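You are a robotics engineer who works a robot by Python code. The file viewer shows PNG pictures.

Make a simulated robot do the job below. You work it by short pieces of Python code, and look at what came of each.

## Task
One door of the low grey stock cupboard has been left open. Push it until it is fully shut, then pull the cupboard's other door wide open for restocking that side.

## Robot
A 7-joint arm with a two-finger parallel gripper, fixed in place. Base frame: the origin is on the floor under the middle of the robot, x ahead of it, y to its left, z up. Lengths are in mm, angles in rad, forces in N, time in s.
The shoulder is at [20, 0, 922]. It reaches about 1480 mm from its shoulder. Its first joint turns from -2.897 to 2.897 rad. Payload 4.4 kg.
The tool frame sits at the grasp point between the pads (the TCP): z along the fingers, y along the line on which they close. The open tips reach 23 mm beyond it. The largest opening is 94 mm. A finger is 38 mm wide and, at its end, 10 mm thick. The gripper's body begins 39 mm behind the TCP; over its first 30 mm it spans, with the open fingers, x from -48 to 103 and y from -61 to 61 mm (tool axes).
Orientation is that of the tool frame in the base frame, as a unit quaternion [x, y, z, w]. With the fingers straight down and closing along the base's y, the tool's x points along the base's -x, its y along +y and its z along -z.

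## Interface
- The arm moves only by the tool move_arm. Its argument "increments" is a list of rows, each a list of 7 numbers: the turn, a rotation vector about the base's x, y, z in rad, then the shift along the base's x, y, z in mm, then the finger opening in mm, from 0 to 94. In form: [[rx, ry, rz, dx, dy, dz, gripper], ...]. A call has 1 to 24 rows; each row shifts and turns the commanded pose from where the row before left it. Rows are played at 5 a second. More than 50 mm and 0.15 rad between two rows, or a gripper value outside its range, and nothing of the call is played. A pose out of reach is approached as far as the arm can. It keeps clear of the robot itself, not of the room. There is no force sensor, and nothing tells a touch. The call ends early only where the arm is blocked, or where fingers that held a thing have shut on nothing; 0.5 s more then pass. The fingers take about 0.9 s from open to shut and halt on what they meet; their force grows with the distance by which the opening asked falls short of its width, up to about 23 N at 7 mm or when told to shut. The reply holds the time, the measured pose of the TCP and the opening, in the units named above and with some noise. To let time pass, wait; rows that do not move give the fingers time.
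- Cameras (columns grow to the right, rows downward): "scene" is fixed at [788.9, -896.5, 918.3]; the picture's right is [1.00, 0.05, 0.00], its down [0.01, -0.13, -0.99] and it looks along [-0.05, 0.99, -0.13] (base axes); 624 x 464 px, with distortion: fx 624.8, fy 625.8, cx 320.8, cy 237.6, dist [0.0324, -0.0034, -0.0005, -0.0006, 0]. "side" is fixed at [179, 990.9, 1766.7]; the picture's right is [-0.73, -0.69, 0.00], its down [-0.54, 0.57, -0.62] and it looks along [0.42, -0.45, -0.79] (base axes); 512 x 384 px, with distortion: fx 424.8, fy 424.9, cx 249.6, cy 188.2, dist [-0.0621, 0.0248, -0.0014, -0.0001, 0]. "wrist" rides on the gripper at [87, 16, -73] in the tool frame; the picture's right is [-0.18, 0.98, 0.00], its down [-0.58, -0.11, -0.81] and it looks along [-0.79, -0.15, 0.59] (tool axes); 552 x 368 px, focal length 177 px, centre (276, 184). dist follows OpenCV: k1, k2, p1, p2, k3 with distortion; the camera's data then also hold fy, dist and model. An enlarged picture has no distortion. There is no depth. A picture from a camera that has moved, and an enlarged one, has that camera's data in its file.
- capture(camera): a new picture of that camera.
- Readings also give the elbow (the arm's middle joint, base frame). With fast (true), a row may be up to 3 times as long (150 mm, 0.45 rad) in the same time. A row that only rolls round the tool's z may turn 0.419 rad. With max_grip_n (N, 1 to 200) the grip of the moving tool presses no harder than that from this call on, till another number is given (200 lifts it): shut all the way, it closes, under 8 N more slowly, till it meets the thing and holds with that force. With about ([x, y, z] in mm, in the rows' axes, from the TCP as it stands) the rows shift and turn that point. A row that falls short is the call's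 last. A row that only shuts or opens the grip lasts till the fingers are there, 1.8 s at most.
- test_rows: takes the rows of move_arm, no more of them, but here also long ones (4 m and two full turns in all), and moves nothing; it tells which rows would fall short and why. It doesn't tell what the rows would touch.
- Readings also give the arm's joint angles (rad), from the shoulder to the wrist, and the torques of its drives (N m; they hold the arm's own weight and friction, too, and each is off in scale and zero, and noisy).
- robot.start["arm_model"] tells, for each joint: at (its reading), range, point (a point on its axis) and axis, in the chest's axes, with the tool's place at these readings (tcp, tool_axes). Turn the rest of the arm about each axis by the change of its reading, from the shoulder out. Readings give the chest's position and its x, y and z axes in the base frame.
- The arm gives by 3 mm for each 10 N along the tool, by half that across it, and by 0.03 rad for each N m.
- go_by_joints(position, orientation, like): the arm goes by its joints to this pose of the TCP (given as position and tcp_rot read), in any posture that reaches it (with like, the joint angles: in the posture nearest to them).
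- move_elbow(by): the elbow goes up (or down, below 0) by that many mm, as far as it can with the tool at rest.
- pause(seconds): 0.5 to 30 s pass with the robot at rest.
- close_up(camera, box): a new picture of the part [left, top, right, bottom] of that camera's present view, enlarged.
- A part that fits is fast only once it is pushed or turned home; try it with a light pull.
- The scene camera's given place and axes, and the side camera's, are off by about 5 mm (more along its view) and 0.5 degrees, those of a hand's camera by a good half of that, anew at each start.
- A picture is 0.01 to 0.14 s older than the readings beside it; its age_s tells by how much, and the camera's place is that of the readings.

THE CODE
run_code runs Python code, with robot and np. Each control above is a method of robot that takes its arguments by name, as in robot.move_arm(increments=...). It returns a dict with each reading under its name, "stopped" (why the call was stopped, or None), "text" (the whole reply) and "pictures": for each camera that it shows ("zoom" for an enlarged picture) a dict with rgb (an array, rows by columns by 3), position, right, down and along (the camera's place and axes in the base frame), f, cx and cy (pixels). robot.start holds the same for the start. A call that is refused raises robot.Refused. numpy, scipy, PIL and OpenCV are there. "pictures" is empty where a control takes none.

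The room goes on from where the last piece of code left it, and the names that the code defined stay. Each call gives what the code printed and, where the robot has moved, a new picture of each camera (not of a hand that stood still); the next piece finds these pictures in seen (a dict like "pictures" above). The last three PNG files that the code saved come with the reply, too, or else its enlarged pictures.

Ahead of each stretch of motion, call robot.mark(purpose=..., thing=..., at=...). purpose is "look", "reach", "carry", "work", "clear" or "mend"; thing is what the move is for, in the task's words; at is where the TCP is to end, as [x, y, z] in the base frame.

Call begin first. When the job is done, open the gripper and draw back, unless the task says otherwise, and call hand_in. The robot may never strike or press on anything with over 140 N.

Request:
begin()

```text
The code runs in /workdir/runs/start0.
time_s: 0.0
position: [614.1, 57.6, 927.7]
tcp_rot: [0.0, 1.0, 0.0, 0.0]
finger_gap: 93.9
joint angles: [-0.096, -0.014, 0.387, 2.084, 0.0, 0.684, 0.098]
joint torques: [0.57, -33.0, -26.7, -21.77, 0.02, -0.16, 0.03]
elbow: [184.3, 15.9, 1558.2]
chest position: [0.1, 1.0, 923.7]
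chest axes: [[1.0, -0.0002, 0.0], [0.0002, 1.0, 0.0], [0.0, 0.0, 1.0]]
at 0 s; pictures: scene, wrist, side
```

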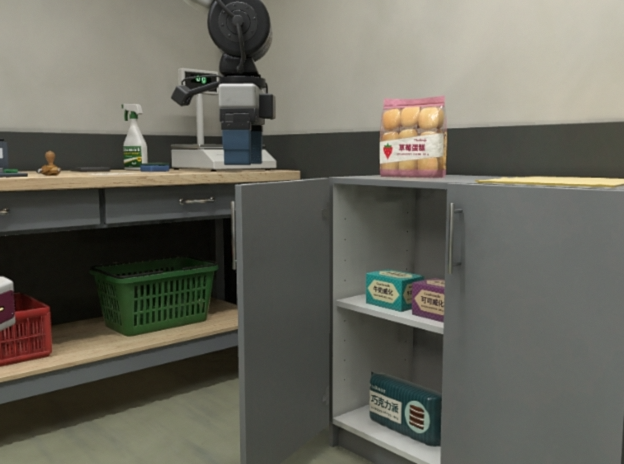

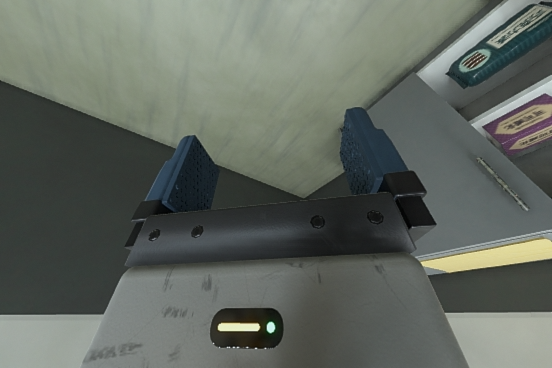

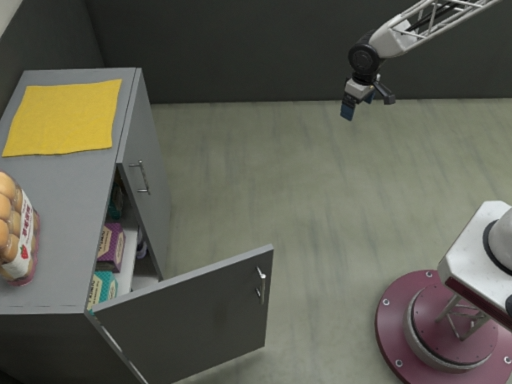

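```python
print(robot.start.keys())
print(robot.start['arm_model'])
for k,p in robot.start['pictures'].items():
    print(k,{a:b for a,b in p.items() if a!='rgb'})
from PIL import Image
for k,p in robot.start['pictures'].items():
    im=Image.fromarray(p['rgb']); im.resize((im.width*2,im.height*2),Image.LANCZOS).save(k+'0.png')
```

```text
dict_keys(['stopped', 'text', 'time_s', 'position', 'tcp_rot', 'finger_gap', 'joint angles', 'joint torques', 'elbow', 'chest position', 'chest axes', 'pictures', 'arm_model'])
{'at': [-0.09634, -0.01344, 0.38659, 2.08392, -0.0007, 0.68399, 0.09721], 'range': [[-2.86234, 2.86234], [-1.46608, 2.05949], [-0.45379, 1.65806], [0.03491, 2.56563], [-2.86234, 2.86234], [-2.00713, 2.00713], [-3.00197, 3.00197]], 'point': [[20.0, 0.0, -221.9], [20.0, 0.0, 0.0], [15.5, -0.4, 338.0], [183.5, 15.8, 634.9], [346.9, 31.6, 511.1], [614.0, 57.4, 182.3], [614.0, 57.3, 112.3]], 'axis': [[0.0, 0.0, -1.0], [-0.0961, 0.9954, 0.0], [-0.0961, 0.9954, 0.0], [-0.0961, 0.9954, 0.0], [0.6293, 0.0608, -0.7748], [-0.0966, 0.9953, -0.0004], [0.0005, -0.0004, -1.0]], 'slides': [False, False, False, False, False, False, False], 'tcp': [614.1, 57.3, 5.3], 'tool_axes': [[-1.0, 0.0004, -0.0005], [0.0004, 1.0, -0.0004], [0.0005, -0.0004, -1.0]]}
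scene {'position': array([ 788.9, -896.5,  918.3]), 'right': array([0.9986, 0.0526, 0.    ]), 'down': array([ 0.007 , -0.1326, -0.9911]), 'along': array([-0.0522,  0.9898, -0.1328]), 'f': 624.8, 'cx': 320.8, 'cy': 237.6, 'fy': 625.8, 'dist': array([ 0.0324, -0.0034, -0.0005, -0.0006,  0.    ]), 'model': 'radial', 'age_s': 0.024}
wrist {'position': array([526.3,  73.3, 999.9]), 'right': array([ 1.842e-01,  9.829e-01, -9.000e-04]), 'down': array([ 0.5814, -0.1082,  0.8063]), 'along': array([ 0.7924, -0.149 , -0.5914]), 'f': 176.8, 'cx': 276.0, 'cy': 184.0, 'age_s': 0.038}
side {'position': array([ 179. ,  990.9, 1766.7]), 'right': array([-0.7285, -0.685 ,  0.    ]), 'down': array([-0.54  ,  0.5743, -0.6153]), 'along': array([ 0.4215, -0.4483, -0.7883]), 'f': 424.8, 'cx': 249.6, 'cy': 188.2, 'fy': 424.9, 'dist': array([-0.0621,  0.0248, -0.0014, -0.0001,  0.    ]), 'model': 'radial', 'age_s': 0.054}
at 0 s; pictures: scene0.png, wrist0.png, side0.png
```

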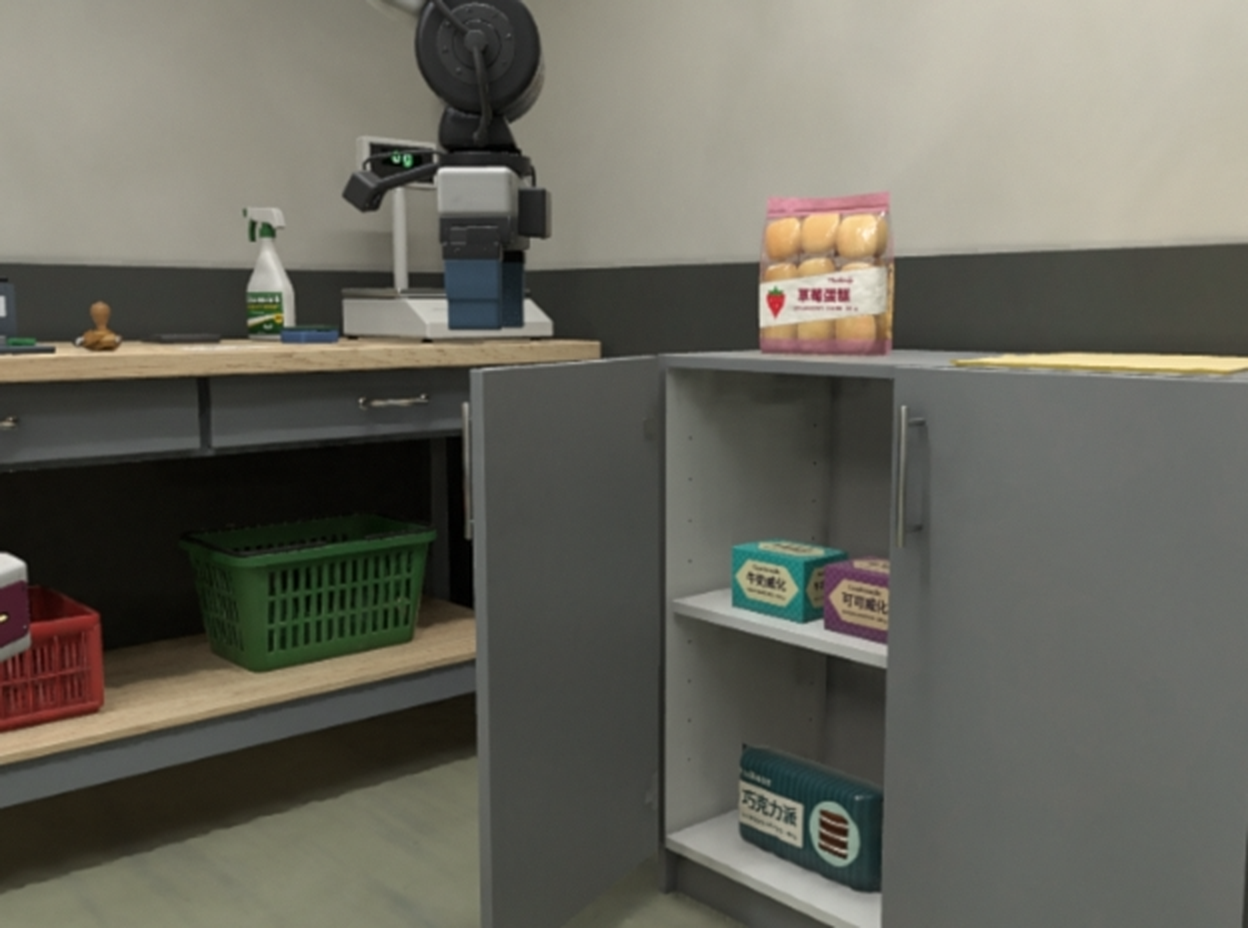

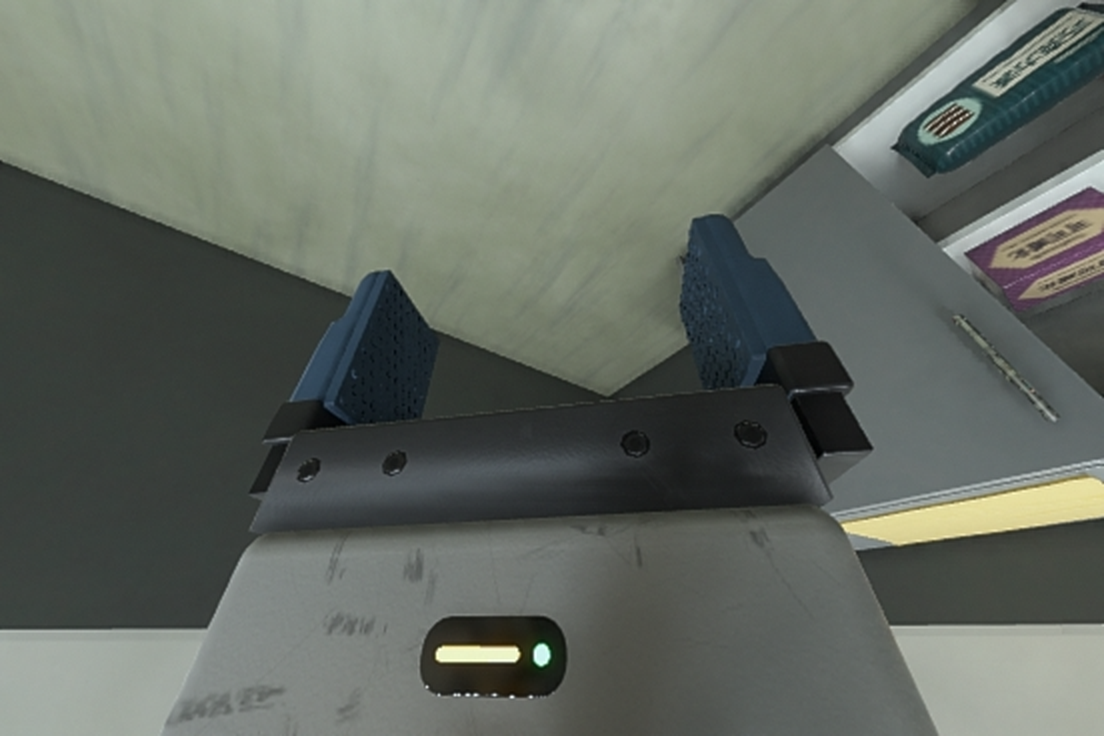

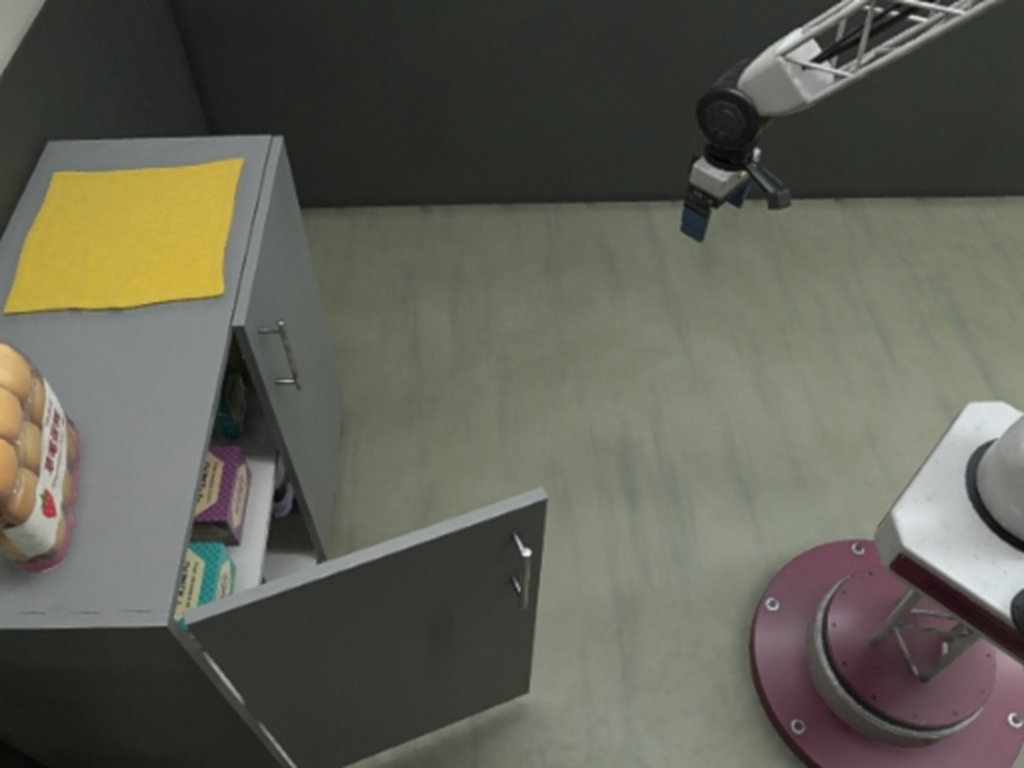

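```python
import cv2
Z={}
def zoom(name,cam,box):
    r=robot.close_up(camera=cam,box=box); p=r['pictures']['zoom']; Z[name]=p
    Image.fromarray(p['rgb']).save(name+'.png'); print(name,p['rgb'].shape,{a:b for a,b in p.items() if a!='rgb'})
zoom('sc_h','scene',[400,175,520,275])
zoom('sd_h','side',[100,140,180,200])
zoom('sd_d','side',[220,235,310,310])
```

```text
sc_h (458, 624, 3) {'position': array([ 788.9, -896.5,  918.3]), 'right': array([0.9986, 0.0526, 0.    ]), 'down': array([ 0.007 , -0.1326, -0.9911]), 'along': array([-0.0522,  0.9898, -0.1328]), 'f': 2870.8, 'cx': -326.3, 'cy': 286.7, 'age_s': 0.024}
sd_h (384, 512, 3) {'position': array([ 179. ,  990.9, 1766.7]), 'right': array([-0.7285, -0.685 ,  0.    ]), 'down': array([-0.54  ,  0.5743, -0.6153]), 'along': array([ 0.4215, -0.4483, -0.7883]), 'f': 2686.0, 'cx': 952.9, 'cy': 307.3, 'age_s': 0.054}
sd_d (384, 512, 3) {'position': array([ 179. ,  990.9, 1766.7]), 'right': array([-0.7285, -0.685 ,  0.    ]), 'down': array([-0.54  ,  0.5743, -0.6153]), 'along': array([ 0.4215, -0.4483, -0.7883]), 'f': 2152.5, 'cx': 177.3, 'cy': -237.5, 'age_s': 0.054}
at 0 s; pictures: sc_h.png, sd_h.png, sd_d.png
```

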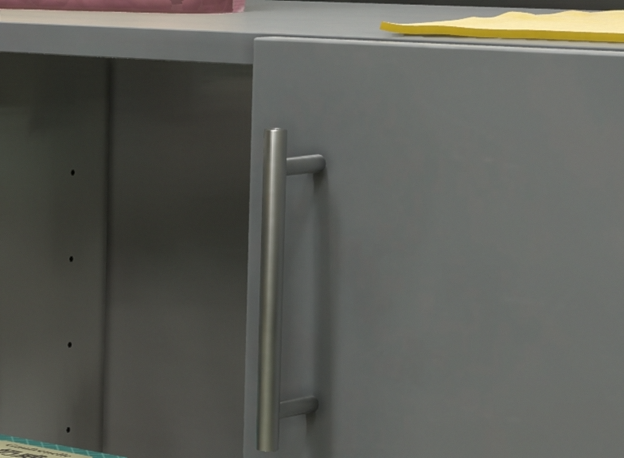

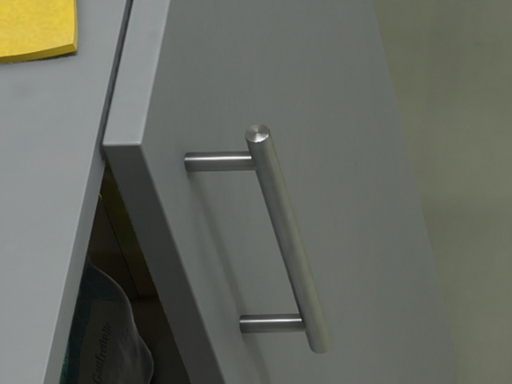

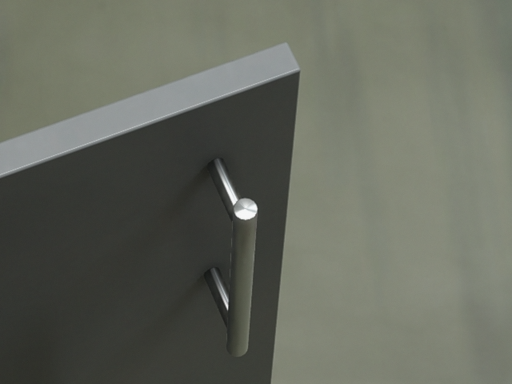

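```python
zoom('sc_d','scene',[220,165,360,275])
zoom('sd_hl','side',[60,280,140,340])
zoom('sd_hr','side',[95,45,175,105])
```

```text
sc_d (458, 624, 3) {'position': array([ 788.9, -896.5,  918.3]), 'right': array([0.9986, 0.0526, 0.    ]), 'down': array([ 0.007 , -0.1326, -0.9911]), 'along': array([-0.0522,  0.9898, -0.1328]), 'f': 2608.9, 'cx': 440.3, 'cy': 302.3, 'age_s': 0.024}
sd_hl (384, 512, 3) {'position': array([ 179. ,  990.9, 1766.7]), 'right': array([-0.7285, -0.685 ,  0.    ]), 'down': array([-0.54  ,  0.5743, -0.6153]), 'along': array([ 0.4215, -0.4483, -0.7883]), 'f': 2616.4, 'cx': 1191.0, 'cy': -570.1, 'age_s': 0.054}
sd_hr (384, 512, 3) {'position': array([ 179. ,  990.9, 1766.7]), 'right': array([-0.7285, -0.685 ,  0.    ]), 'down': array([-0.54  ,  0.5743, -0.6153]), 'along': array([ 0.4215, -0.4483, -0.7883]), 'f': 2652.6, 'cx': 978.5, 'cy': 904.9, 'age_s': 0.054}
at 0 s; pictures: sc_d.png, sd_hl.png, sd_hr.png
```

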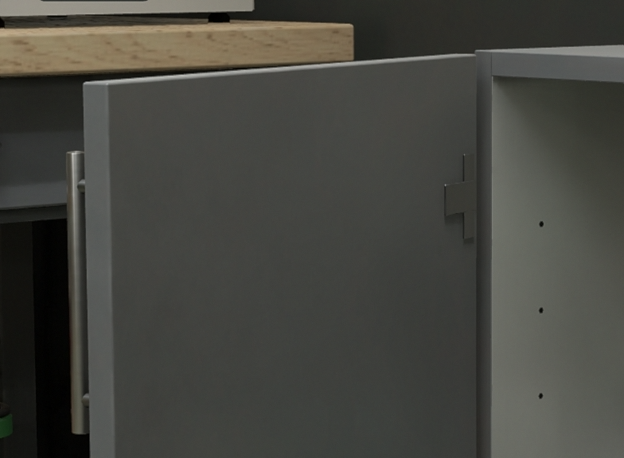

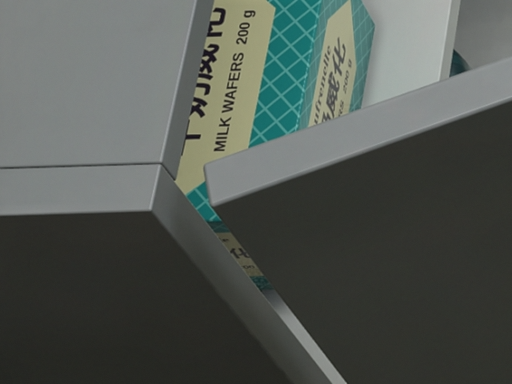

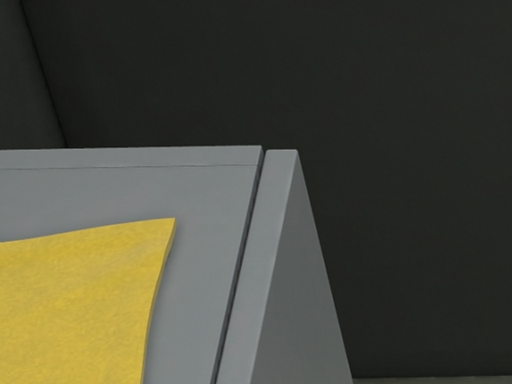

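```python
np.set_printoptions(precision=1,suppress=True)
def ray(p,uv):
    u,v=uv
    if 'dist' in p:
        K=np.array([[p['f'],0,p['cx']],[0,p['fy'],p['cy']],[0,0,1]])
        x,y=cv2.undistortPoints(np.array([[[u,v]]],float),K,np.array(p['dist'])).ravel()
    else: x,y=(u-p['cx'])/p['f'],(v-p['cy'])/p['f']
    d=x*np.array(p['right'])+y*np.array(p['down'])+np.array(p['along'])
    return np.array(p['position'],float),d/np.linalg.norm(d)
def tri(*obs):
    A=np.zeros((3,3));b=np.zeros(3);rs=[ray(*o) for o in obs]
    for o,d in rs:
        M=np.eye(3)-np.outer(d,d);A+=M;b+=M@o
    X=np.linalg.solve(A,b)
    return X,[round(float(np.linalg.norm(np.cross(X-o,d))),1) for o,d in rs]
def atz(p,uv,z):
    o,d=ray(p,uv);return o+d*(z-o[2])/d[2]
def proj(p,X):
    v=np.array(X,float)-p['position'];c=np.array([v@p['right'],v@p['down'],v@p['along']])
    if 'dist' in p:
        K=np.array([[p['f'],0,p['cx']],[0,p['fy'],p['cy']],[0,0,1]])
        return cv2.projectPoints(c[None],np.zeros(3),np.zeros(3),K,np.array(p['dist']))[0].ravel()
    return np.array([p['cx']+p['f']*c[0]/c[2],p['cy']+p['f']*c[1]/c[2]])
P0=robot.start['pictures']
print('R handle top',tri((Z['sc_h'],(278,129)),(Z['sd_h'],(258,133))))
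print('R handle bot',tri((Z['sc_h'],(267,450)),(Z['sd_h'],(320,346))))
print('R handle top w',tri((Z['sc_h'],(278,129)),(Z['sd_h'],(258,133)),(P0['wrist'],(527,209))))
print('R handle bot w',tri((Z['sc_h'],(267,450)),(Z['sd_h'],(320,346)),(P0['wrist'],(478,158))))
print('R post top',tri((Z['sc_h'],(321,163)),(Z['sd_h'],(186,162))))
print('R post bot',tri((Z['sc_h'],(314,404)),(Z['sd_h'],(241,324))))
print('R door corner outer',tri((Z['sc_h'],(254,40)),(Z['sd_h'],(141,145))))
print('L handle top',tri((Z['sc_d'],(74,152)),(Z['sd_d'],(245,208))))
print('L handle bot',tri((Z['sc_d'],(80,433)),(Z['sd_d'],(237,348))))
print('L door corner outer',tri((Z['sc_d'],(83,83)),(Z['sd_d'],(300,70))))
print('L door corner inner',tri((Z['sc_d'],(107,84)),(Z['sd_d'],(287,42))))
print('carcass corner',tri((Z['sc_d'],(477,51)),(Z['sd_hl'],(152,209))))
print('carcass corner in',tri((Z['sc_d'],(492,52)),(Z['sd_hl'],(161,165))))
```

```text
R handle top (array([1018.2,  591. ,  799.8]), [4.4, 4.4])
R handle bot (array([1017.4,  593.4,  632. ]), [4.2, 4.2])
R handle top w (array([1015.3,  594.5,  799. ]), [7.5, 3.1, 6.6])
R handle bot w (array([1015.2,  594.5,  629.4]), [7.6, 1.5, 6.8])
R post top (array([1045.4,  618.7,  780. ]), [4.2, 4.2])
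R post bot (array([1045.2,  619.4,  651.7]), [4.6, 4.6])
R door corner outer (array([1013.8,  650.2,  842.8]), [4.0, 4.0])
L handle top (array([487.5, 621.4, 800.9]), [5.8, 5.8])
L handle bot (array([487.2, 622.8, 632.8]), [6.3, 6.3])
L door corner outer (array([504.2, 564.6, 844. ]), [6.1, 6.1])
L door corner inner (array([519.3, 556.9, 843.8]), [6.0, 6.0])
carcass corner (array([709.6, 986.3, 844.6]), [7.4, 7.4])
carcass corner in (array([721.1, 974.6, 844.5]), [7.0, 7.0])
at 0 s; pictures: none, as the robot has not moved
```

```python
for z in (843,):
    for n,k,uv in [('R free outer','sd_h',(141,145)),('R free inner','sd_h',(104,145)),('R hinge outer','sd_hr',(297,150)),('R hinge inner','sd_hr',(267,150)),('carc R','sd_hr',(261,146)),('carc L','sd_hl',(152,209)),('L hinge outer','sd_hl',(212,205)),('L hinge inner','sd_hl',(205,166)),('L free outer','sd_d',(300,70)),('L free inner','sd_d',(287,42))]:
        print(n,atz(Z[k],uv,z))
print(atz(Z['sd_h'],(258,133),800),atz(Z['sd_d'],(245,208),800))
zoom('sc_g','scene',[165,65,305,175])
zoom('sd_g','side',[325,65,405,125])
zoom('wr_h','wrist',[400,60,552,290])
```

```text
R free outer [1008.3  651.6  843. ]
R free inner [1020.6  663.2  843. ]
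R hinge outer [1327.4  334.5  843. ]
R hinge inner [1339.8  346.2  843. ]
carc R [1345.3  346.2  843. ]
carc L [701.9 985.9 843. ]
L hinge outer [687.3 970.1 843. ]
L hinge inner [701.8 963.4 843. ]
L free outer [498.2 563.6 843. ]
L free inner [513.3 556.1 843. ]
[1012.2  592.6  800. ] [481.8 620.3 800. ]
sc_g (458, 624, 3) {'position': array([ 788.9, -896.5,  918.3]), 'right': array([1. , 0.1, 0. ]), 'down': array([ 0. , -0.1, -1. ]), 'along': array([-0.1,  1. , -0.1]), 'f': 2616.7, 'cx': 670.3, 'cy': 719.4, 'age_s': 0.024}
sd_g (384, 512, 3) {'position': array([ 179. ,  990.9, 1766.7]), 'right': array([-0.7, -0.7,  0. ]), 'down': array([-0.5,  0.6, -0.6]), 'along': array([ 0.4, -0.4, -0.8]), 'f': 2663.7, 'cx': -474.3, 'cy': 780.9, 'age_s': 0.054}
wr_h (368, 552, 3) {'position': array([526.3,  73.3, 999.9]), 'right': array([ 0.2,  1. , -0. ]), 'down': array([ 0.6, -0.1,  0.8]), 'along': array([ 0.8, -0.1, -0.6]), 'f': 282.9, 'cx': 110.4, 'cy': 198.4, 'age_s': 0.038}
at 0 s; pictures: sc_g.png, sd_g.png, wr_h.png
```

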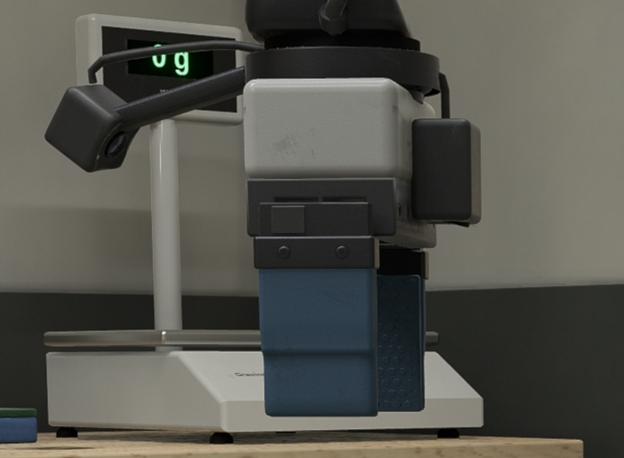

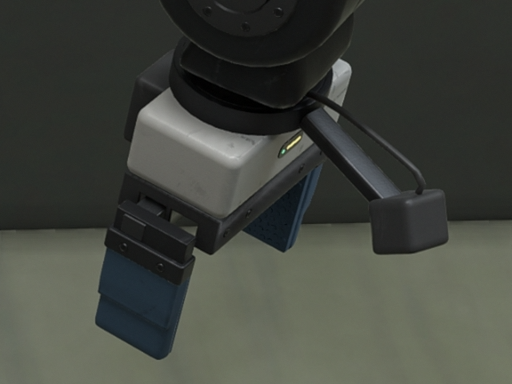

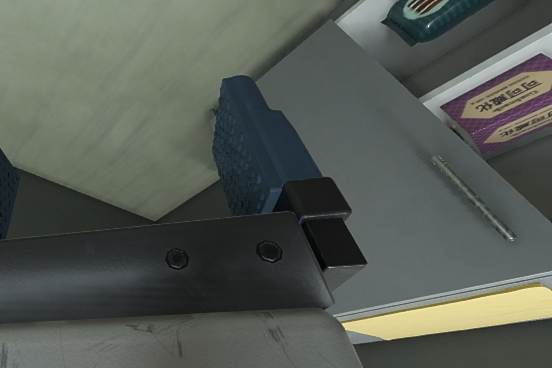

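```python
for X in ([595.1,0.6,904.7],[633.1,0.6,904.7],[633.1,104.6,904.7]):
    print(X,proj(Z['sc_g'],X))
for X in ([595.1,114.6,904.7],[633.1,114.6,904.7],[595.1,104.6,904.7],[595.1,10.6,904.7],[595.1,0.6,904.7]):
    print(X,proj(Z['sd_g'],X))
r=robot.test_rows(increments=[[0,0,0,0,0,0,94]]);print(r['text'])
```

```text
[595.1, 0.6, 904.7] [244.8 408.7]
[633.1, 0.6, 904.7] [354.4 408.8]
[633.1, 104.6, 904.7] [401.2 404.7]
[595.1, 114.6, 904.7] [160.  359.1]
[633.1, 114.6, 904.7] [ 93.6 321.2]
[595.1, 104.6, 904.7] [172.3 348.4]
[595.1, 10.6, 904.7] [283.8 251.4]
[595.1, 0.6, 904.7] [295.2 241.5]
every row is in reach
at 0 s; pictures: scene, wrist, side
```

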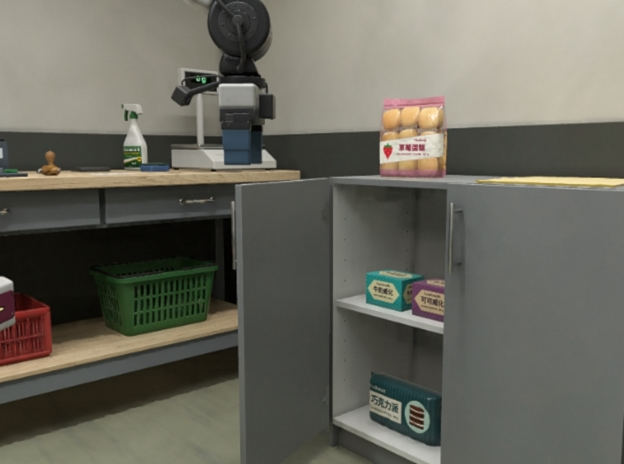

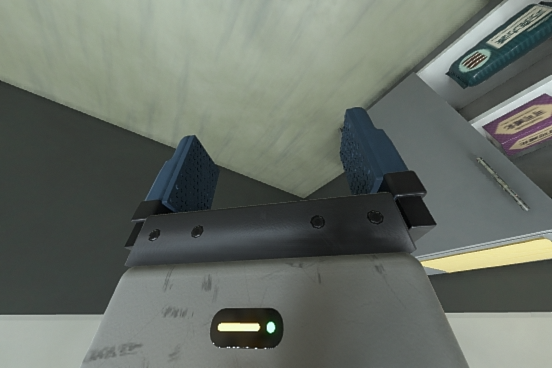

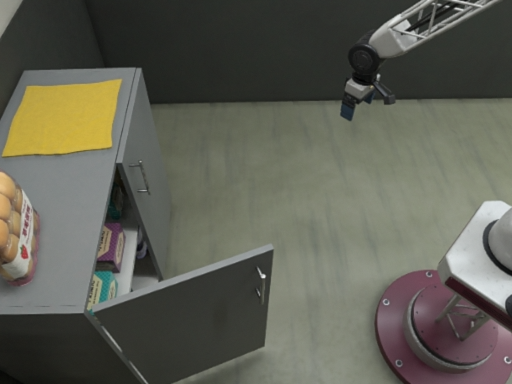

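```python
from scipy.spatial.transform import Rotation as Rot
def corr(p,X,uv):
    o,d=ray(p,uv);t=np.array(X)-o;t/=np.linalg.norm(t)
    return Rot.from_rotvec(np.cross(d,t))
Csc=corr(Z['sc_g'],[614.1,0.6,904.7],(321,416)); Csd=corr(Z['sd_g'],[595.1,114.6,904.7],(162,360))
def fix(p,C):
    q=dict(p)
    for k in('right','down','along'): q[k]=C.apply(np.array(p[k]))
    return q
S=lambda n:fix(Z[n],Csc if n.startswith('sc') else Csd)
print('R handle top',tri((S('sc_h'),(278,129)),(S('sd_h'),(258,133))))
print('R handle bot',tri((S('sc_h'),(267,450)),(S('sd_h'),(320,346))))
print('R handle top w',tri((S('sc_h'),(278,129)),(S('sd_h'),(258,133)),(Z['wr_h'],(512,239))))
print('R handle bot w',tri((S('sc_h'),(267,450)),(S('sd_h'),(320,346)),(Z['wr_h'],(435,157))))
print('R post top',tri((S('sc_h'),(321,163)),(S('sd_h'),(186,162))))
print('R post bot',tri((S('sc_h'),(314,404)),(S('sd_h'),(241,324))))
print('R door corner outer',tri((S('sc_h'),(254,40)),(S('sd_h'),(141,145))))
print('L handle top',tri((S('sc_d'),(74,152)),(S('sd_d'),(245,208))))
print('L handle bot',tri((S('sc_d'),(80,433)),(S('sd_d'),(237,348))))
print('L door corner outer',tri((S('sc_d'),(83,83)),(S('sd_d'),(300,70))))
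print('L door corner inner',tri((S('sc_d'),(107,84)),(S('sd_d'),(287,42))))
print('carcass corner',tri((S('sc_d'),(477,51)),(S('sd_hl'),(152,209))))
for z in (846,):
    for n,k,uv in [('R free outer','sd_h',(141,145)),('R free inner','sd_h',(104,145)),('R hinge outer','sd_hr',(297,150)),('R hinge inner','sd_hr',(267,150)),('carc R','sd_hr',(261,146)),('carc L','sd_hl',(152,209)),('L hinge outer','sd_hl',(212,205)),('L hinge inner','sd_hl',(205,166)),('L free outer','sd_d',(300,70)),('L free inner','sd_d',(287,42))]:
        print(n,atz(S(k),uv,z))
```

```text
R handle top (array([1009.3,  595.1,  805.8]), [0.8, 0.8])
R handle bot (array([1008.9,  596.9,  638.1]), [0.1, 0.1])
R handle top w (array([1009.2,  594.4,  802.7]), [3.8, 1.3, 4.9])
R handle bot w (array([1008.7,  594.9,  634.1]), [4.3, 2.7, 6.2])
R post top (array([1036.3,  622.6,  786.1]), [0.6, 0.6])
R post bot (array([1036.3,  622.8,  658. ]), [0.6, 0.6])
R door corner outer (array([1004.4,  654. ,  849.1]), [0.4, 0.4])
L handle top (array([480.5, 622.9, 806.2]), [0.0, 0.0])
L handle bot (array([480.5, 623.7, 638. ]), [0.2, 0.2])
L door corner outer (array([497.3, 566.8, 849.3]), [0.5, 0.5])
L door corner inner (array([512.4, 559.2, 849.1]), [0.5, 0.5])
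carcass corner (array([699.4, 986.4, 852.3]), [1.9, 1.9])
R free outer [1006.6  653.1  846. ]
R free inner [1018.9  664.6  846. ]
R hinge outer [1325.1  337.   846. ]
R hinge inner [1337.5  348.6  846. ]
carc R [1343.   348.7  846. ]
carc L [700.8 986.3 846. ]
L hinge outer [686.3 970.5 846. ]
L hinge inner [700.7 963.9 846. ]
L free outer [498.  565.2 846. ]
L free inner [513.  557.8 846. ]
at 0 s; pictures: none, as the robot has not moved
```

```python
from scipy.interpolate import CubicSpline, PchipInterpolator
rad=np.radians
HL=np.array([685.,970.7]);HR=np.array([1321.4,339.1]);A0=-44.8
def dv(a): return np.array([np.cos(rad(a)),np.sin(rad(a))])
def ori(h,p):
    h,p=rad(h),rad(p);z=np.array([np.cos(p)*np.cos(h),np.cos(p)*np.sin(h),-np.sin(p)]);y=np.array([-np.sin(h),np.cos(h),0])
    return Rot.from_matrix(np.c_[np.cross(y,z),y,z])
PIT=20
tip=np.array([[x,y,23] for x in(-18,18) for y in(-9,9)],float)
def pushpose(a,gap=0,r=305,z=765):
    # a: opening angle of left door
    d=dv(A0-a);n=dv(A0-a-90);R=ori(35-50*a/70,PIT)
    s=max(R.apply(tip)[:,:2]@(-n))
    c=R.apply([0,0,23])[:2]@d
    return np.r_[HL+d*(r-c)+n*(s+gap),z],R
def mkrows(poses,start,g):
    rows=[];p0,R0=start
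    g=np.broadcast_to(g,len(poses))
    for (p,R),gi in zip(poses,g):
        rows.append([*map(float,(R*R0.inv()).as_rotvec()),*map(float,p-p0),float(gi)]);p0,R0=p,R
    return rows
def cur(r): return np.array(r['position'],float),Rot.from_quat(r['tcp_rot'])
def stats(rows):
    a=np.array(rows);print(len(a),'rows; step',np.linalg.norm(a[:,3:6],axis=1),'turn',[round(float(x),3) for x in np.linalg.norm(a[:,:3],axis=1)])
# gripper point model
def boxpts(x0,x1,y0,y1,z0,z1,n=6):
    return np.array([[x,y,z] for x in np.linspace(x0,x1,n) for y in np.linspace(y0,y1,n) for z in np.linspace(z0,z1,n)])
def fingers(g): return np.vstack([boxpts(-19,19,g/2,g/2+10,0,23),boxpts(-19,19,-g/2-10,-g/2,0,23),boxpts(-19,19,g/2,g/2+14,-39,0),boxpts(-19,19,-g/2-14,-g/2,-39,0)])
body=np.vstack([boxpts(-48,30,-61,61,-110,-39,12),boxpts(60,110,-5,40,-100,-55),boxpts(-55,55,-55,55,-232,-110,8)])
def doordist(P,H,ang,sgn):
    d=dv(ang);n=dv(ang+90*sgn);q=np.c_[(P[:,:2]-H)@d,(P[:,:2]-H)@n,P[:,2]]
    e=np.abs(q-[223.3,-8.5,460])-[223.3,8.5,389]
    dd=np.linalg.norm(np.maximum(e,0),axis=1)+np.minimum(e.max(1),0)
    dh=np.linalg.norm(np.c_[q[:,0]-401.5,q[:,1]-38,np.maximum(np.abs(q[:,2]-722)-84,0)],axis=1)-6
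    return round(float(dd.min()),1),round(float(dh.min()),1)
def clr(pose,g,aL,aR):
    p,R=pose;F=R.apply(fingers(g))+p;B=R.apply(body)+p
    return dict(fL=doordist(F,HL,A0-aL,-1),bL=doordist(B,HL,A0-aL,-1),fR=doordist(F,HR,A0+180+aR,1),bR=doordist(B,HR,A0+180+aR,1))
st=(np.array([614.1,57.6,927.7]),Rot.from_quat([0,1,0,0]))
pe,Re=pushpose(70,gap=25);print(pe)
W=np.array([st[0],[535,270,885],[425,500,825],[398,630,790],[435,705,770],pe])
s=np.r_[0,np.cumsum(np.linalg.norm(np.diff(W,axis=0),axis=1))];cs=CubicSpline(s,W,bc_type='natural')
v=np.array([12,24,34,42]+[46]*11+[42,38,34,30,26,22,17,12,6.]);ss=np.cumsum(v)/v.sum()*s[-1]
pts=cs(ss)
pit=PchipInterpolator([0,1,2,8,10,12,24],[90,86,79,33,23,20,20])(np.arange(1,25))
armh=np.degrees(np.arctan2(pts[:,1],pts[:,0]-20))
hd=PchipInterpolator([0,1,2,3,4,5,6,8,20,24],[0,4,7.5,armh[2],armh[3],armh[4],armh[5]-1,armh[5]+1,-14,-15])(np.arange(1,25))
path1=[(p,ori(h,q)) for p,h,q in zip(pts,hd,pit)]
rows1=mkrows(path1,st,0);stats(rows1)
for ps,h,q,ah in zip(path1,hd,pit,armh): print(ps[0],round(h),round(ah),round(q),clr(ps,0,70,0))
print(robot.test_rows(increments=rows1)['text'])
```

```text
[506.6 713.1 765. ]
24 rows; step [11.2 22.4 31.8 39.2 42.9 42.9 42.8 42.9 42.9 42.9 42.9 42.9 42.9 42.9
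 42.8 39.9 38.1 33.7 26.9 22.4 20.4 16.8 12.2  6.2] turn [0.099, 0.137, 0.152, 0.157, 0.162, 0.151, 0.132, 0.113, 0.104, 0.08, 0.065, 0.069, 0.077, 0.082, 0.082, 0.079, 0.07, 0.058, 0.041, 0.019, 0.007, 0.006, 0.004, 0.001]
[610.6  68.1 925.7] 4 7 86 {'fL': (489.6, 558.5), 'bL': (450.3, 521.7), 'fR': (673.4, 641.6), 'bR': (630.4, 601.5)}
[603.4  89.  921.8] 8 9 79 {'fL': (468.2, 537.2), 'bL': (429.2, 499.9), 'fR': (661.2, 627.0), 'bR': (626.3, 595.0)}
[593.3 118.5 916.2] 12 12 71 {'fL': (437.9, 506.4), 'bL': (400.1, 470.3), 'fR': (645.0, 608.0), 'bR': (620.0, 587.1)}
[580.4 154.9 909.2] 15 15 63 {'fL': (399.3, 467.8), 'bL': (363.3, 434.0), 'fR': (626.0, 587.3), 'bR': (611.8, 579.8)}
[565.8 194.5 901.3] 20 20 55 {'fL': (355.8, 425.0), 'bL': (323.7, 394.8), 'fR': (606.4, 568.2), 'bR': (604.9, 576.2)}
[550.4 233.6 893.1] 23 24 47 {'fL': (312.5, 381.9), 'bL': (285.8, 356.1), 'fR': (588.8, 553.5), 'bR': (601.7, 576.2)}
[534.  272.3 884.5] 24 28 39 {'fL': (270.5, 339.6), 'bL': (249.5, 317.5), 'fR': (575.5, 543.5), 'bR': (600.6, 578.2)}
[516.4 310.3 875.5] 25 32 33 {'fL': (229.8, 297.9), 'bL': (215.4, 279.7), 'fR': (566.7, 538.1), 'bR': (601.9, 582.5)}
[498.1 347.9 866. ] 24 36 27 {'fL': (190.8, 257.1), 'bL': (184.1, 242.5), 'fR': (562.0, 536.9), 'bR': (605.0, 587.1)}
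[479.4 385.3 856.3] 22 40 23 {'fL': (154.0, 217.6), 'bL': (155.2, 206.6), 'fR': (560.6, 538.8), 'bR': (608.3, 591.6)}
[460.8 422.7 846.2] 19 44 21 {'fL': (120.5, 179.7), 'bL': (129.6, 173.4), 'fR': (561.9, 543.1), 'bR': (611.1, 596.6)}
[442.8 460.3 835.9] 15 47 20 {'fL': (92.6, 143.8), 'bL': (113.1, 144.8), 'fR': (565.4, 549.8), 'bR': (614.6, 603.1)}
[425.8 498.2 825.5] 11 51 20 {'fL': (69.5, 110.4), 'bL': (109.1, 123.5), 'fR': (570.6, 558.5), 'bR': (618.8, 611.0)}
[410.6 536.9 814.9] 6 54 20 {'fL': (62.2, 81.1), 'bL': (112.5, 112.4), 'fR': (576.5, 568.2), 'bR': (623.6, 619.8)}
[399.9 576.9 804.1] 1 57 20 {'fL': (69.5, 58.9), 'bL': (118.5, 110.6), 'fR': (580.5, 576.0), 'bR': (626.5, 626.8)}
[397.  615.4 793.8] -3 59 20 {'fL': (82.6, 50.5), 'bL': (123.8, 108.5), 'fR': (579.7, 578.8), 'bR': (624.8, 628.9)}
[402.  651.9 784.3] -7 60 20 {'fL': (93.4, 49.9), 'bL': (126.8, 103.8), 'fR': (573.4, 576.1), 'bR': (617.9, 625.4)}
[413.9 682.4 776.3] -11 60 20 {'fL': (95.4, 56.0), 'bL': (129.7, 96.5), 'fR': (562.1, 567.8), 'bR': (606.3, 616.6)}
[431.1 702.4 770.8] -13 60 20 {'fL': (88.4, 63.2), 'bL': (125.2, 85.1), 'fR': (546.3, 554.1), 'bR': (590.4, 602.7)}
[451.3 711.5 767.7] -14 59 20 {'fL': (73.9, 67.1), 'bL': (111.9, 70.7), 'fR': (527.0, 536.0), 'bR': (571.2, 584.6)}
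[471.5 714.1 766.3] -14 58 20 {'fL': (56.8, 70.6), 'bL': (95.1, 56.0), 'fR': (507.3, 516.9), 'bR': (551.7, 565.5)}
[488.3 714.1 765.6] -15 57 20 {'fL': (41.5, 71.2), 'bL': (80.2, 45.0), 'fR': (490.6, 500.5), 'bR': (535.0, 549.1)}
[500.5 713.5 765.2] -15 56 20 {'fL': (30.2, 73.0), 'bL': (69.1, 38.1), 'fR': (478.4, 488.5), 'bR': (522.8, 537.1)}
[506.6 713.1 765. ] -15 56 20 {'fL': (24.5, 74.2), 'bL': (63.4, 35.5), 'fR': (472.2, 482.5), 'bR': (516.6, 531.1)}
every row is in reach
at 0 s; pictures: scene, wrist, side
```

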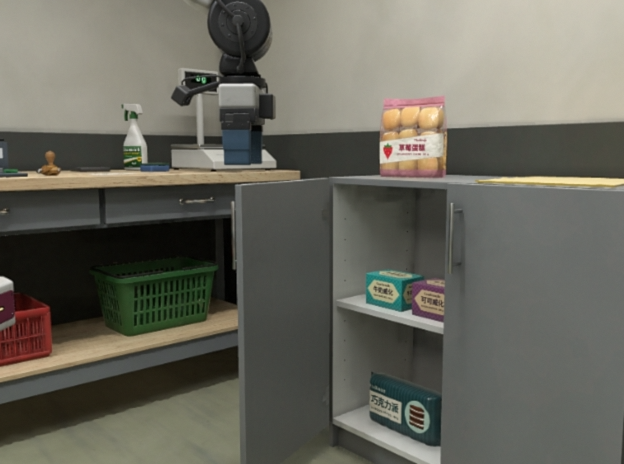

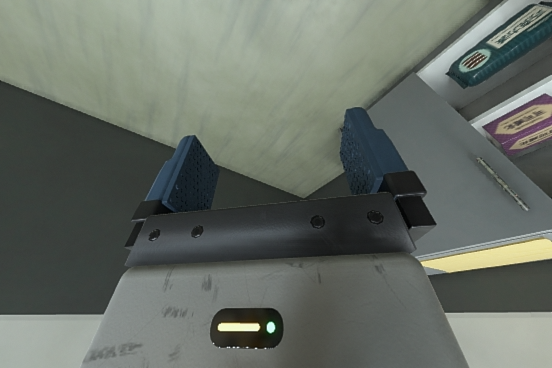

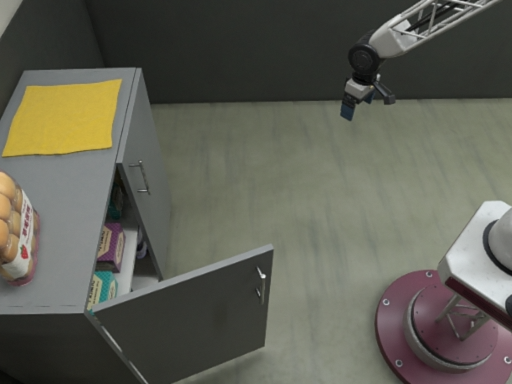

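```python
AM=robot.start['arm_model'];CH=np.array([0,0,922.])
def fk(q):
    R=Rot.identity();t=np.zeros(3);P=[];Ax=[]
    for i in range(7):
        a=np.array(AM['axis'][i]);a/=np.linalg.norm(a);p=np.array(AM['point'][i])
        P.append(R.apply(p)+t+CH);Ax.append(R.apply(a))
        Ri=Rot.from_rotvec(a*(q[i]-AM['at'][i]));t=R.apply(p-Ri.apply(p))+t;R=R*Ri
    return R.apply(AM['tcp'])+t+CH,R*Rot.from_matrix(np.array(AM['tool_axes']).T),np.array(P),np.array(Ax)
lo,hi=np.array(AM['range']).T
def ik(q,p,R):
    q=np.array(q,float)
    for _ in range(60):
        x,Rx,P,Ax=fk(q);e=np.r_[(p-x)/500,(R*Rx.inv()).as_rotvec()]
        if np.linalg.norm(e)<1e-4:break
        J=np.r_[np.cross(Ax,x-P).T/500,Ax.T]
        q=np.clip(q+J.T@np.linalg.solve(J@J.T+2e-3*np.eye(6),e),lo,hi)
    return q,np.linalg.norm(e)
pit=PchipInterpolator([0,1,2,8,11,14,24],[90,86,79,36,23,20,20])(np.arange(1,25))
path1=[(p,ori(h,q)) for p,h,q in zip(pts,hd,pit)]
rows1=mkrows(path1,st,0);stats(rows1)
HB=np.array([1009.1,595.8])
def pullpose(a,back=3,z=722):
    h=25+a;R=ori(h,PIT);c=HR+Rot.from_euler('z',a,degrees=True).apply(np.r_[HB-HR,0])[:2]
    return np.r_[c,z]-R.apply([0,0,back]),R
full=path1+[pushpose(a) for a in range(70,-1,-10)]+[pushpose(0,gap=70),pullpose(0,back=60),pullpose(0)]+[pullpose(a) for a in range(10,111,10)]
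q=AM['at']
for p,R in full:
    q,e=ik(q,p,R);print(p,[round(float(x),2) for x in q],round(e,4))
co=[path1[i] for i in(1,3,5,7,10,14,18,23)]+[pushpose(a) for a in(60,40,20,0)]+[pushpose(0,gap=70),pullpose(0,back=60),pullpose(0)]+[pullpose(a) for a in (20,40,60,80,90,100)]+[pullpose(100,back=60)]
print(robot.test_rows(increments=mkrows(co,st,0))['text'])
print(clr(pullpose(0),40,0,0))
```

```text
24 rows; step [11.2 22.4 31.8 39.2 42.9 42.9 42.8 42.9 42.9 42.9 42.9 42.9 42.9 42.9
 42.8 39.9 38.1 33.7 26.9 22.4 20.4 16.8 12.2  6.2] turn [0.099, 0.137, 0.148, 0.15, 0.154, 0.141, 0.122, 0.103, 0.094, 0.09, 0.074, 0.072, 0.079, 0.082, 0.082, 0.079, 0.07, 0.058, 0.041, 0.019, 0.007, 0.006, 0.004, 0.001]
[610.6  68.1 925.7] [-0.12, -0.04, 0.4, 2.1, -0.01, 0.61, 0.05] 0.0
[603.4  89.  921.8] [-0.15, -0.07, 0.42, 2.14, -0.01, 0.46, 0.03] 0.0
[593.3 118.5 916.2] [-0.2, -0.11, 0.45, 2.17, 0.0, 0.31, -0.0] 0.0
[580.4 154.9 909.2] [-0.27, -0.14, 0.48, 2.2, 0.0, 0.14, -0.0] 0.0
[565.8 194.5 901.3] [-0.34, -0.16, 0.53, 2.23, 0.0, -0.04, -0.0] 0.0001
[550.4 233.6 893.1] [-0.42, -0.17, 0.57, 2.24, 0.07, -0.22, -0.05] 0.0001
[534.  272.3 884.5] [-0.51, -0.17, 0.61, 2.25, 0.17, -0.39, -0.1] 0.0
[516.4 310.3 875.5] [-0.6, -0.16, 0.64, 2.24, 0.26, -0.54, -0.13] 0.0
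[498.1 347.9 866. ] [-0.7, -0.13, 0.68, 2.23, 0.39, -0.69, -0.16] 0.0
[479.4 385.3 856.3] [-0.81, -0.1, 0.71, 2.2, 0.53, -0.82, -0.18] 0.0
[460.8 422.7 846.2] [-0.91, -0.05, 0.72, 2.16, 0.69, -0.92, -0.21] 0.0001
[442.8 460.3 835.9] [-1.01, 0.01, 0.71, 2.12, 0.86, -0.98, -0.24] 0.0001
[425.8 498.2 825.5] [-1.09, 0.07, 0.7, 2.07, 1.03, -1.04, -0.28] 0.0001
[410.6 536.9 814.9] [-1.16, 0.13, 0.68, 2.01, 1.19, -1.08, -0.31] 0.0
[399.9 576.9 804.1] [-1.21, 0.2, 0.66, 1.94, 1.33, -1.12, -0.35] 0.0
[397.  615.4 793.8] [-1.25, 0.27, 0.63, 1.86, 1.45, -1.15, -0.39] 0.0
[402.  651.9 784.3] [-1.26, 0.34, 0.61, 1.79, 1.55, -1.18, -0.43] 0.0
[413.9 682.4 776.3] [-1.26, 0.4, 0.58, 1.72, 1.61, -1.2, -0.47] 0.0
[431.1 702.4 770.8] [-1.25, 0.44, 0.57, 1.67, 1.65, -1.22, -0.5] 0.0
[451.3 711.5 767.7] [-1.23, 0.47, 0.56, 1.64, 1.65, -1.22, -0.51] 0.0
[471.5 714.1 766.3] [-1.2, 0.48, 0.55, 1.62, 1.64, -1.21, -0.53] 0.0
[488.3 714.1 765.6] [-1.18, 0.49, 0.55, 1.61, 1.63, -1.2, -0.53] 0.0
[500.5 713.5 765.2] [-1.17, 0.5, 0.54, 1.6, 1.63, -1.2, -0.54] 0.0
[506.6 713.1 765. ] [-1.16, 0.5, 0.54, 1.59, 1.62, -1.2, -0.54] 0.0001
[529.3 702.6 765. ] [-1.13, 0.5, 0.54, 1.59, 1.59, -1.18, -0.54] 0.0
[578.7 680.6 765. ] [-1.06, 0.47, 0.56, 1.62, 1.41, -1.09, -0.52] 0.0
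[631.1 667.6 765. ] [-0.98, 0.46, 0.58, 1.61, 1.22, -1.0, -0.49] 0.0
[684.8 664.  765. ] [-0.91, 0.47, 0.59, 1.58, 1.03, -0.91, -0.46] 0.0001
[737.8 669.6 765. ] [-0.85, 0.49, 0.59, 1.53, 0.84, -0.81, -0.42] 0.0001
[788.5 684.2 765. ] [-0.8, 0.53, 0.58, 1.46, 0.64, -0.72, -0.36] 0.0
[835.8 707.2 765. ] [-0.76, 0.57, 0.57, 1.37, 0.44, -0.63, -0.27] 0.0
[878.3 738.  765. ] [-0.73, 0.63, 0.55, 1.26, 0.21, -0.54, -0.14] 0.0
[829.  688.3 765. ] [-0.72, 0.53, 0.61, 1.39, 0.18, -0.62, -0.11] 0.0001
[958.  572.  742.5] [-0.57, 0.61, 0.59, 1.31, 0.22, -0.6, -0.14] 0.0
[1006.5  594.6  723. ] [-0.56, 0.71, 0.55, 1.2, 0.22, -0.55, -0.15] 0.0
[967.  536.1 723. ] [-0.5, 0.6, 0.64, 1.3, -0.18, -0.62, 0.11] 0.0
[938.1 471.5 723. ] [-0.42, 0.53, 0.67, 1.38, -0.54, -0.72, 0.29] 0.0
[921.  402.9 723. ] [-0.32, 0.51, 0.67, 1.44, -0.86, -0.84, 0.41] 0.0
[916.  332.4 723. ] [-0.22, 0.52, 0.64, 1.47, -1.15, -0.96, 0.5] 0.0
[923.3 262.1 723. ] [-0.12, 0.56, 0.61, 1.45, -1.43, -1.08, 0.56] 0.0
[942.7 194.2 723. ] [-0.03, 0.62, 0.56, 1.39, -1.67, -1.22, 0.61] 0.0
[973.6 130.6 723. ] [0.04, 0.71, 0.5, 1.28, -1.88, -1.37, 0.66] 0.0
[1015.1   73.4  723. ] [0.08, 0.82, 0.44, 1.14, -2.06, -1.53, 0.69] 0.0
[1065.9   24.2  723. ] [0.11, 0.97, 0.35, 0.96, -2.2, -1.72, 0.71] 0.0
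[1124.4  -15.3  723. ] [0.13, 1.16, 0.23, 0.72, -2.3, -1.94, 0.74] 0.0
[1189.   -44.2  723. ] [0.13, 1.65, -0.14, 0.28, -2.28, -2.01, 0.91] 0.2946
every row is in reach
{'fL': (27.6, 46.8), 'bL': (38.2, 19.8), 'fR': (3.8, 13.1), 'bR': (43.6, 17.8)}
at 0 s; pictures: scene, wrist, side
```

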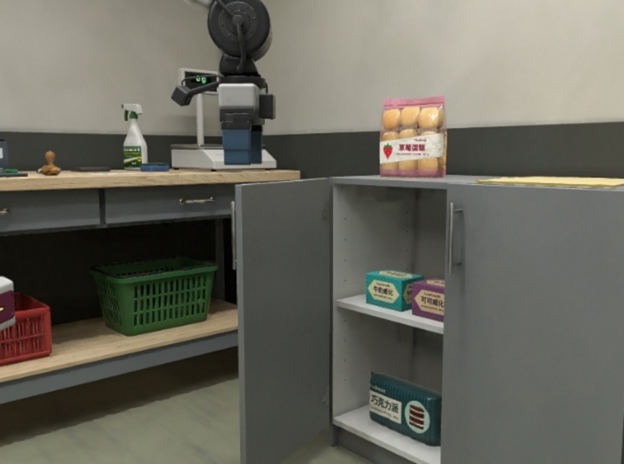

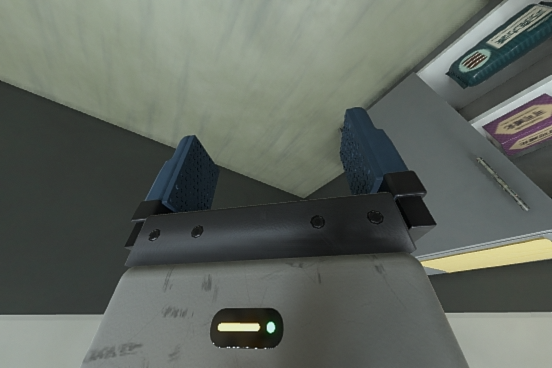

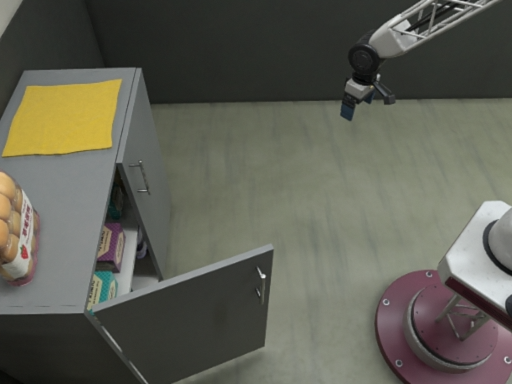

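```python
pit=PchipInterpolator([0,1,2,8,11,14,24],[90,86,79,38,24,20,20])(np.arange(1,25))
path1=[(p,ori(h,q)) for p,h,q in zip(pts,hd,pit)]
g=np.clip(94-12*np.arange(1,25),0,94)
rows1=mkrows(path1,st,g);stats(rows1)
assert np.linalg.norm(np.array(rows1)[:,:3],axis=1).max()<0.15
robot.mark(purpose='reach',thing='the open door of the stock cupboard',at=[float(x) for x in pe])
r=robot.move_arm(increments=rows1);cmd=path1[-1];print(r['text'])
print(cur(r)[0]-cmd[0],np.degrees((cur(r)[1]*cmd[1].inv()).as_rotvec()))
```

```text
24 rows; step [11.2 22.4 31.8 39.2 42.9 42.9 42.8 42.9 42.9 42.9 42.9 42.9 42.9 42.9
 42.8 39.9 38.1 33.7 26.9 22.4 20.4 16.8 12.2  6.2] turn [0.099, 0.137, 0.144, 0.143, 0.146, 0.134, 0.117, 0.103, 0.098, 0.095, 0.079, 0.076, 0.081, 0.082, 0.082, 0.079, 0.07, 0.058, 0.041, 0.019, 0.007, 0.006, 0.004, 0.001]
time_s: 5.4
position: [508.3, 712.0, 765.2]
tcp_rot: [0.107, 0.812, -0.077, 0.569]
finger_gap: 0.1
joint angles: [-1.162, 0.501, 0.541, 1.593, 1.623, -1.199, -0.545]
joint torques: [0.4, -60.3, -33.38, -17.46, -0.82, -1.21, 0.09]
elbow: [208.7, 437.6, 1347.0]
joints allow a turn about the tool's z of: [3.665, -2.443]
chest position: [0.1, 1.0, 923.7]
chest axes: [[1.0, 0.0, 0.0], [0.0, 1.0, 0.0], [0.0, 0.0, 1.0]]
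[ 1.7 -1.1  0.2] [-0.2 -0.  -0.1]
at 5 s; pictures: scene, wrist, side
```

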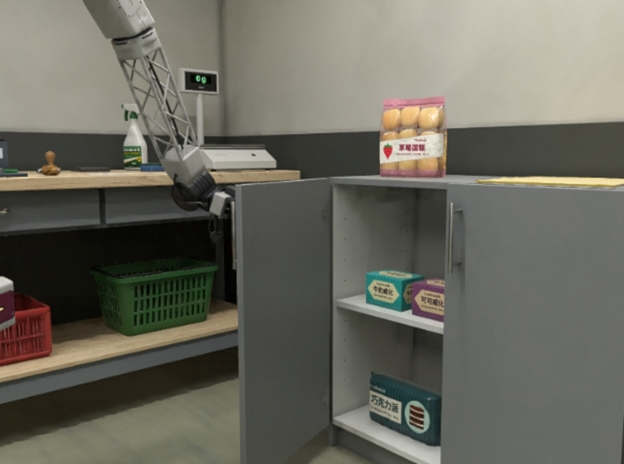

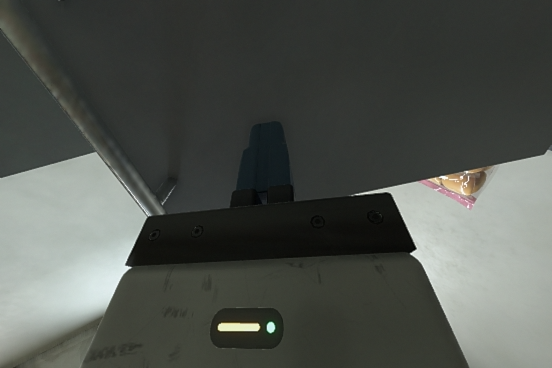

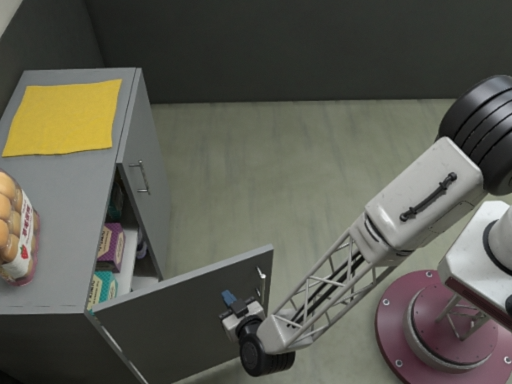

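```python
v=np.array([1.8,2.5,3.3,4]+[4.3]*9+[4,3.5,3,2.5,2,1.5,1.1,0.7]);an=70-np.cumsum(v)/v.sum()*68
path2=[pushpose(70,gap=x) for x in(19,10,1)]+[pushpose(a) for a in an]
rows=mkrows(path2,cmd,0);stats(rows)
robot.mark(purpose='work',thing='the open door of the stock cupboard',at=[float(x) for x in path2[-1][0]])
r=robot.move_arm(increments=rows);cmd=path2[-1];print(r['text'],r['stopped'])
print(cur(r)[0]-cmd[0],np.degrees((cur(r)[1]*cmd[1].inv()).as_rotvec()))
zoom('sd_1','side',[90,140,180,210]);zoom('sd_2','side',[60,260,150,330]);zoom('sc_1','scene',[350,165,490,275])
```

```text
24 rows; step [ 6.   9.   9.  10.7 13.4 17.7 21.5 23.  23.  23.  23.  23.  22.7 22.5
 22.5 22.5 20.9 18.3 15.7 13.  10.4  7.8  5.7  3.6] turn [0.0, 0.0, 0.0, 0.022, 0.031, 0.041, 0.049, 0.053, 0.053, 0.053, 0.053, 0.053, 0.053, 0.053, 0.053, 0.053, 0.049, 0.043, 0.037, 0.031, 0.025, 0.019, 0.014, 0.009]
time_s: 10.6
position: [871.1, 731.9, 763.7]
tcp_rot: [-0.234, 0.786, 0.162, 0.549]
finger_gap: 0.1
joint angles: [-0.733, 0.623, 0.553, 1.286, 0.274, -0.557, -0.183]
joint torques: [0.69, -70.06, -37.63, -22.76, 0.08, -1.56, -0.02]
elbow: [412.0, 352.1, 1280.5]
joints allow a turn about the tool's z of: [3.142, -2.793]
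chest position: [0.1, 1.0, 923.7]
chest axes: [[1.0, 0.0, 0.0], [0.0, 1.0, 0.0], [0.0, 0.0, 1.0]] None
[ 0.8  0.7 -1.3] [-0.2  0.1 -0.5]
sd_1 (384, 512, 3) {'position': array([ 179. ,  990.9, 1766.7]), 'right': array([-0.7, -0.7,  0. ]), 'down': array([-0.5,  0.6, -0.6]), 'along': array([ 0.4, -0.4, -0.8]), 'f': 2313.4, 'cx': 884.2, 'cy': 263.9, 'age_s': 0.028}
sd_2 (384, 512, 3) {'position': array([ 179. ,  990.9, 1766.7]), 'right': array([-0.7, -0.7,  0. ]), 'down': array([-0.5,  0.6, -0.6]), 'along': array([ 0.4, -0.4, -0.8]), 'f': 2253.6, 'cx': 1033.6, 'cy': -383.2, 'age_s': 0.028}
sc_1 (458, 624, 3) {'position': array([ 788.9, -896.5,  918.3]), 'right': array([1. , 0.1, 0. ]), 'down': array([ 0. , -0.1, -1. ]), 'along': array([-0.1,  1. , -0.1]), 'f': 2608.9, 'cx': -101.4, 'cy': 302.3, 'age_s': 0.032}
at 11 s; pictures: scene, wrist, side, sd_1.png, sd_2.png, sc_1.png
```

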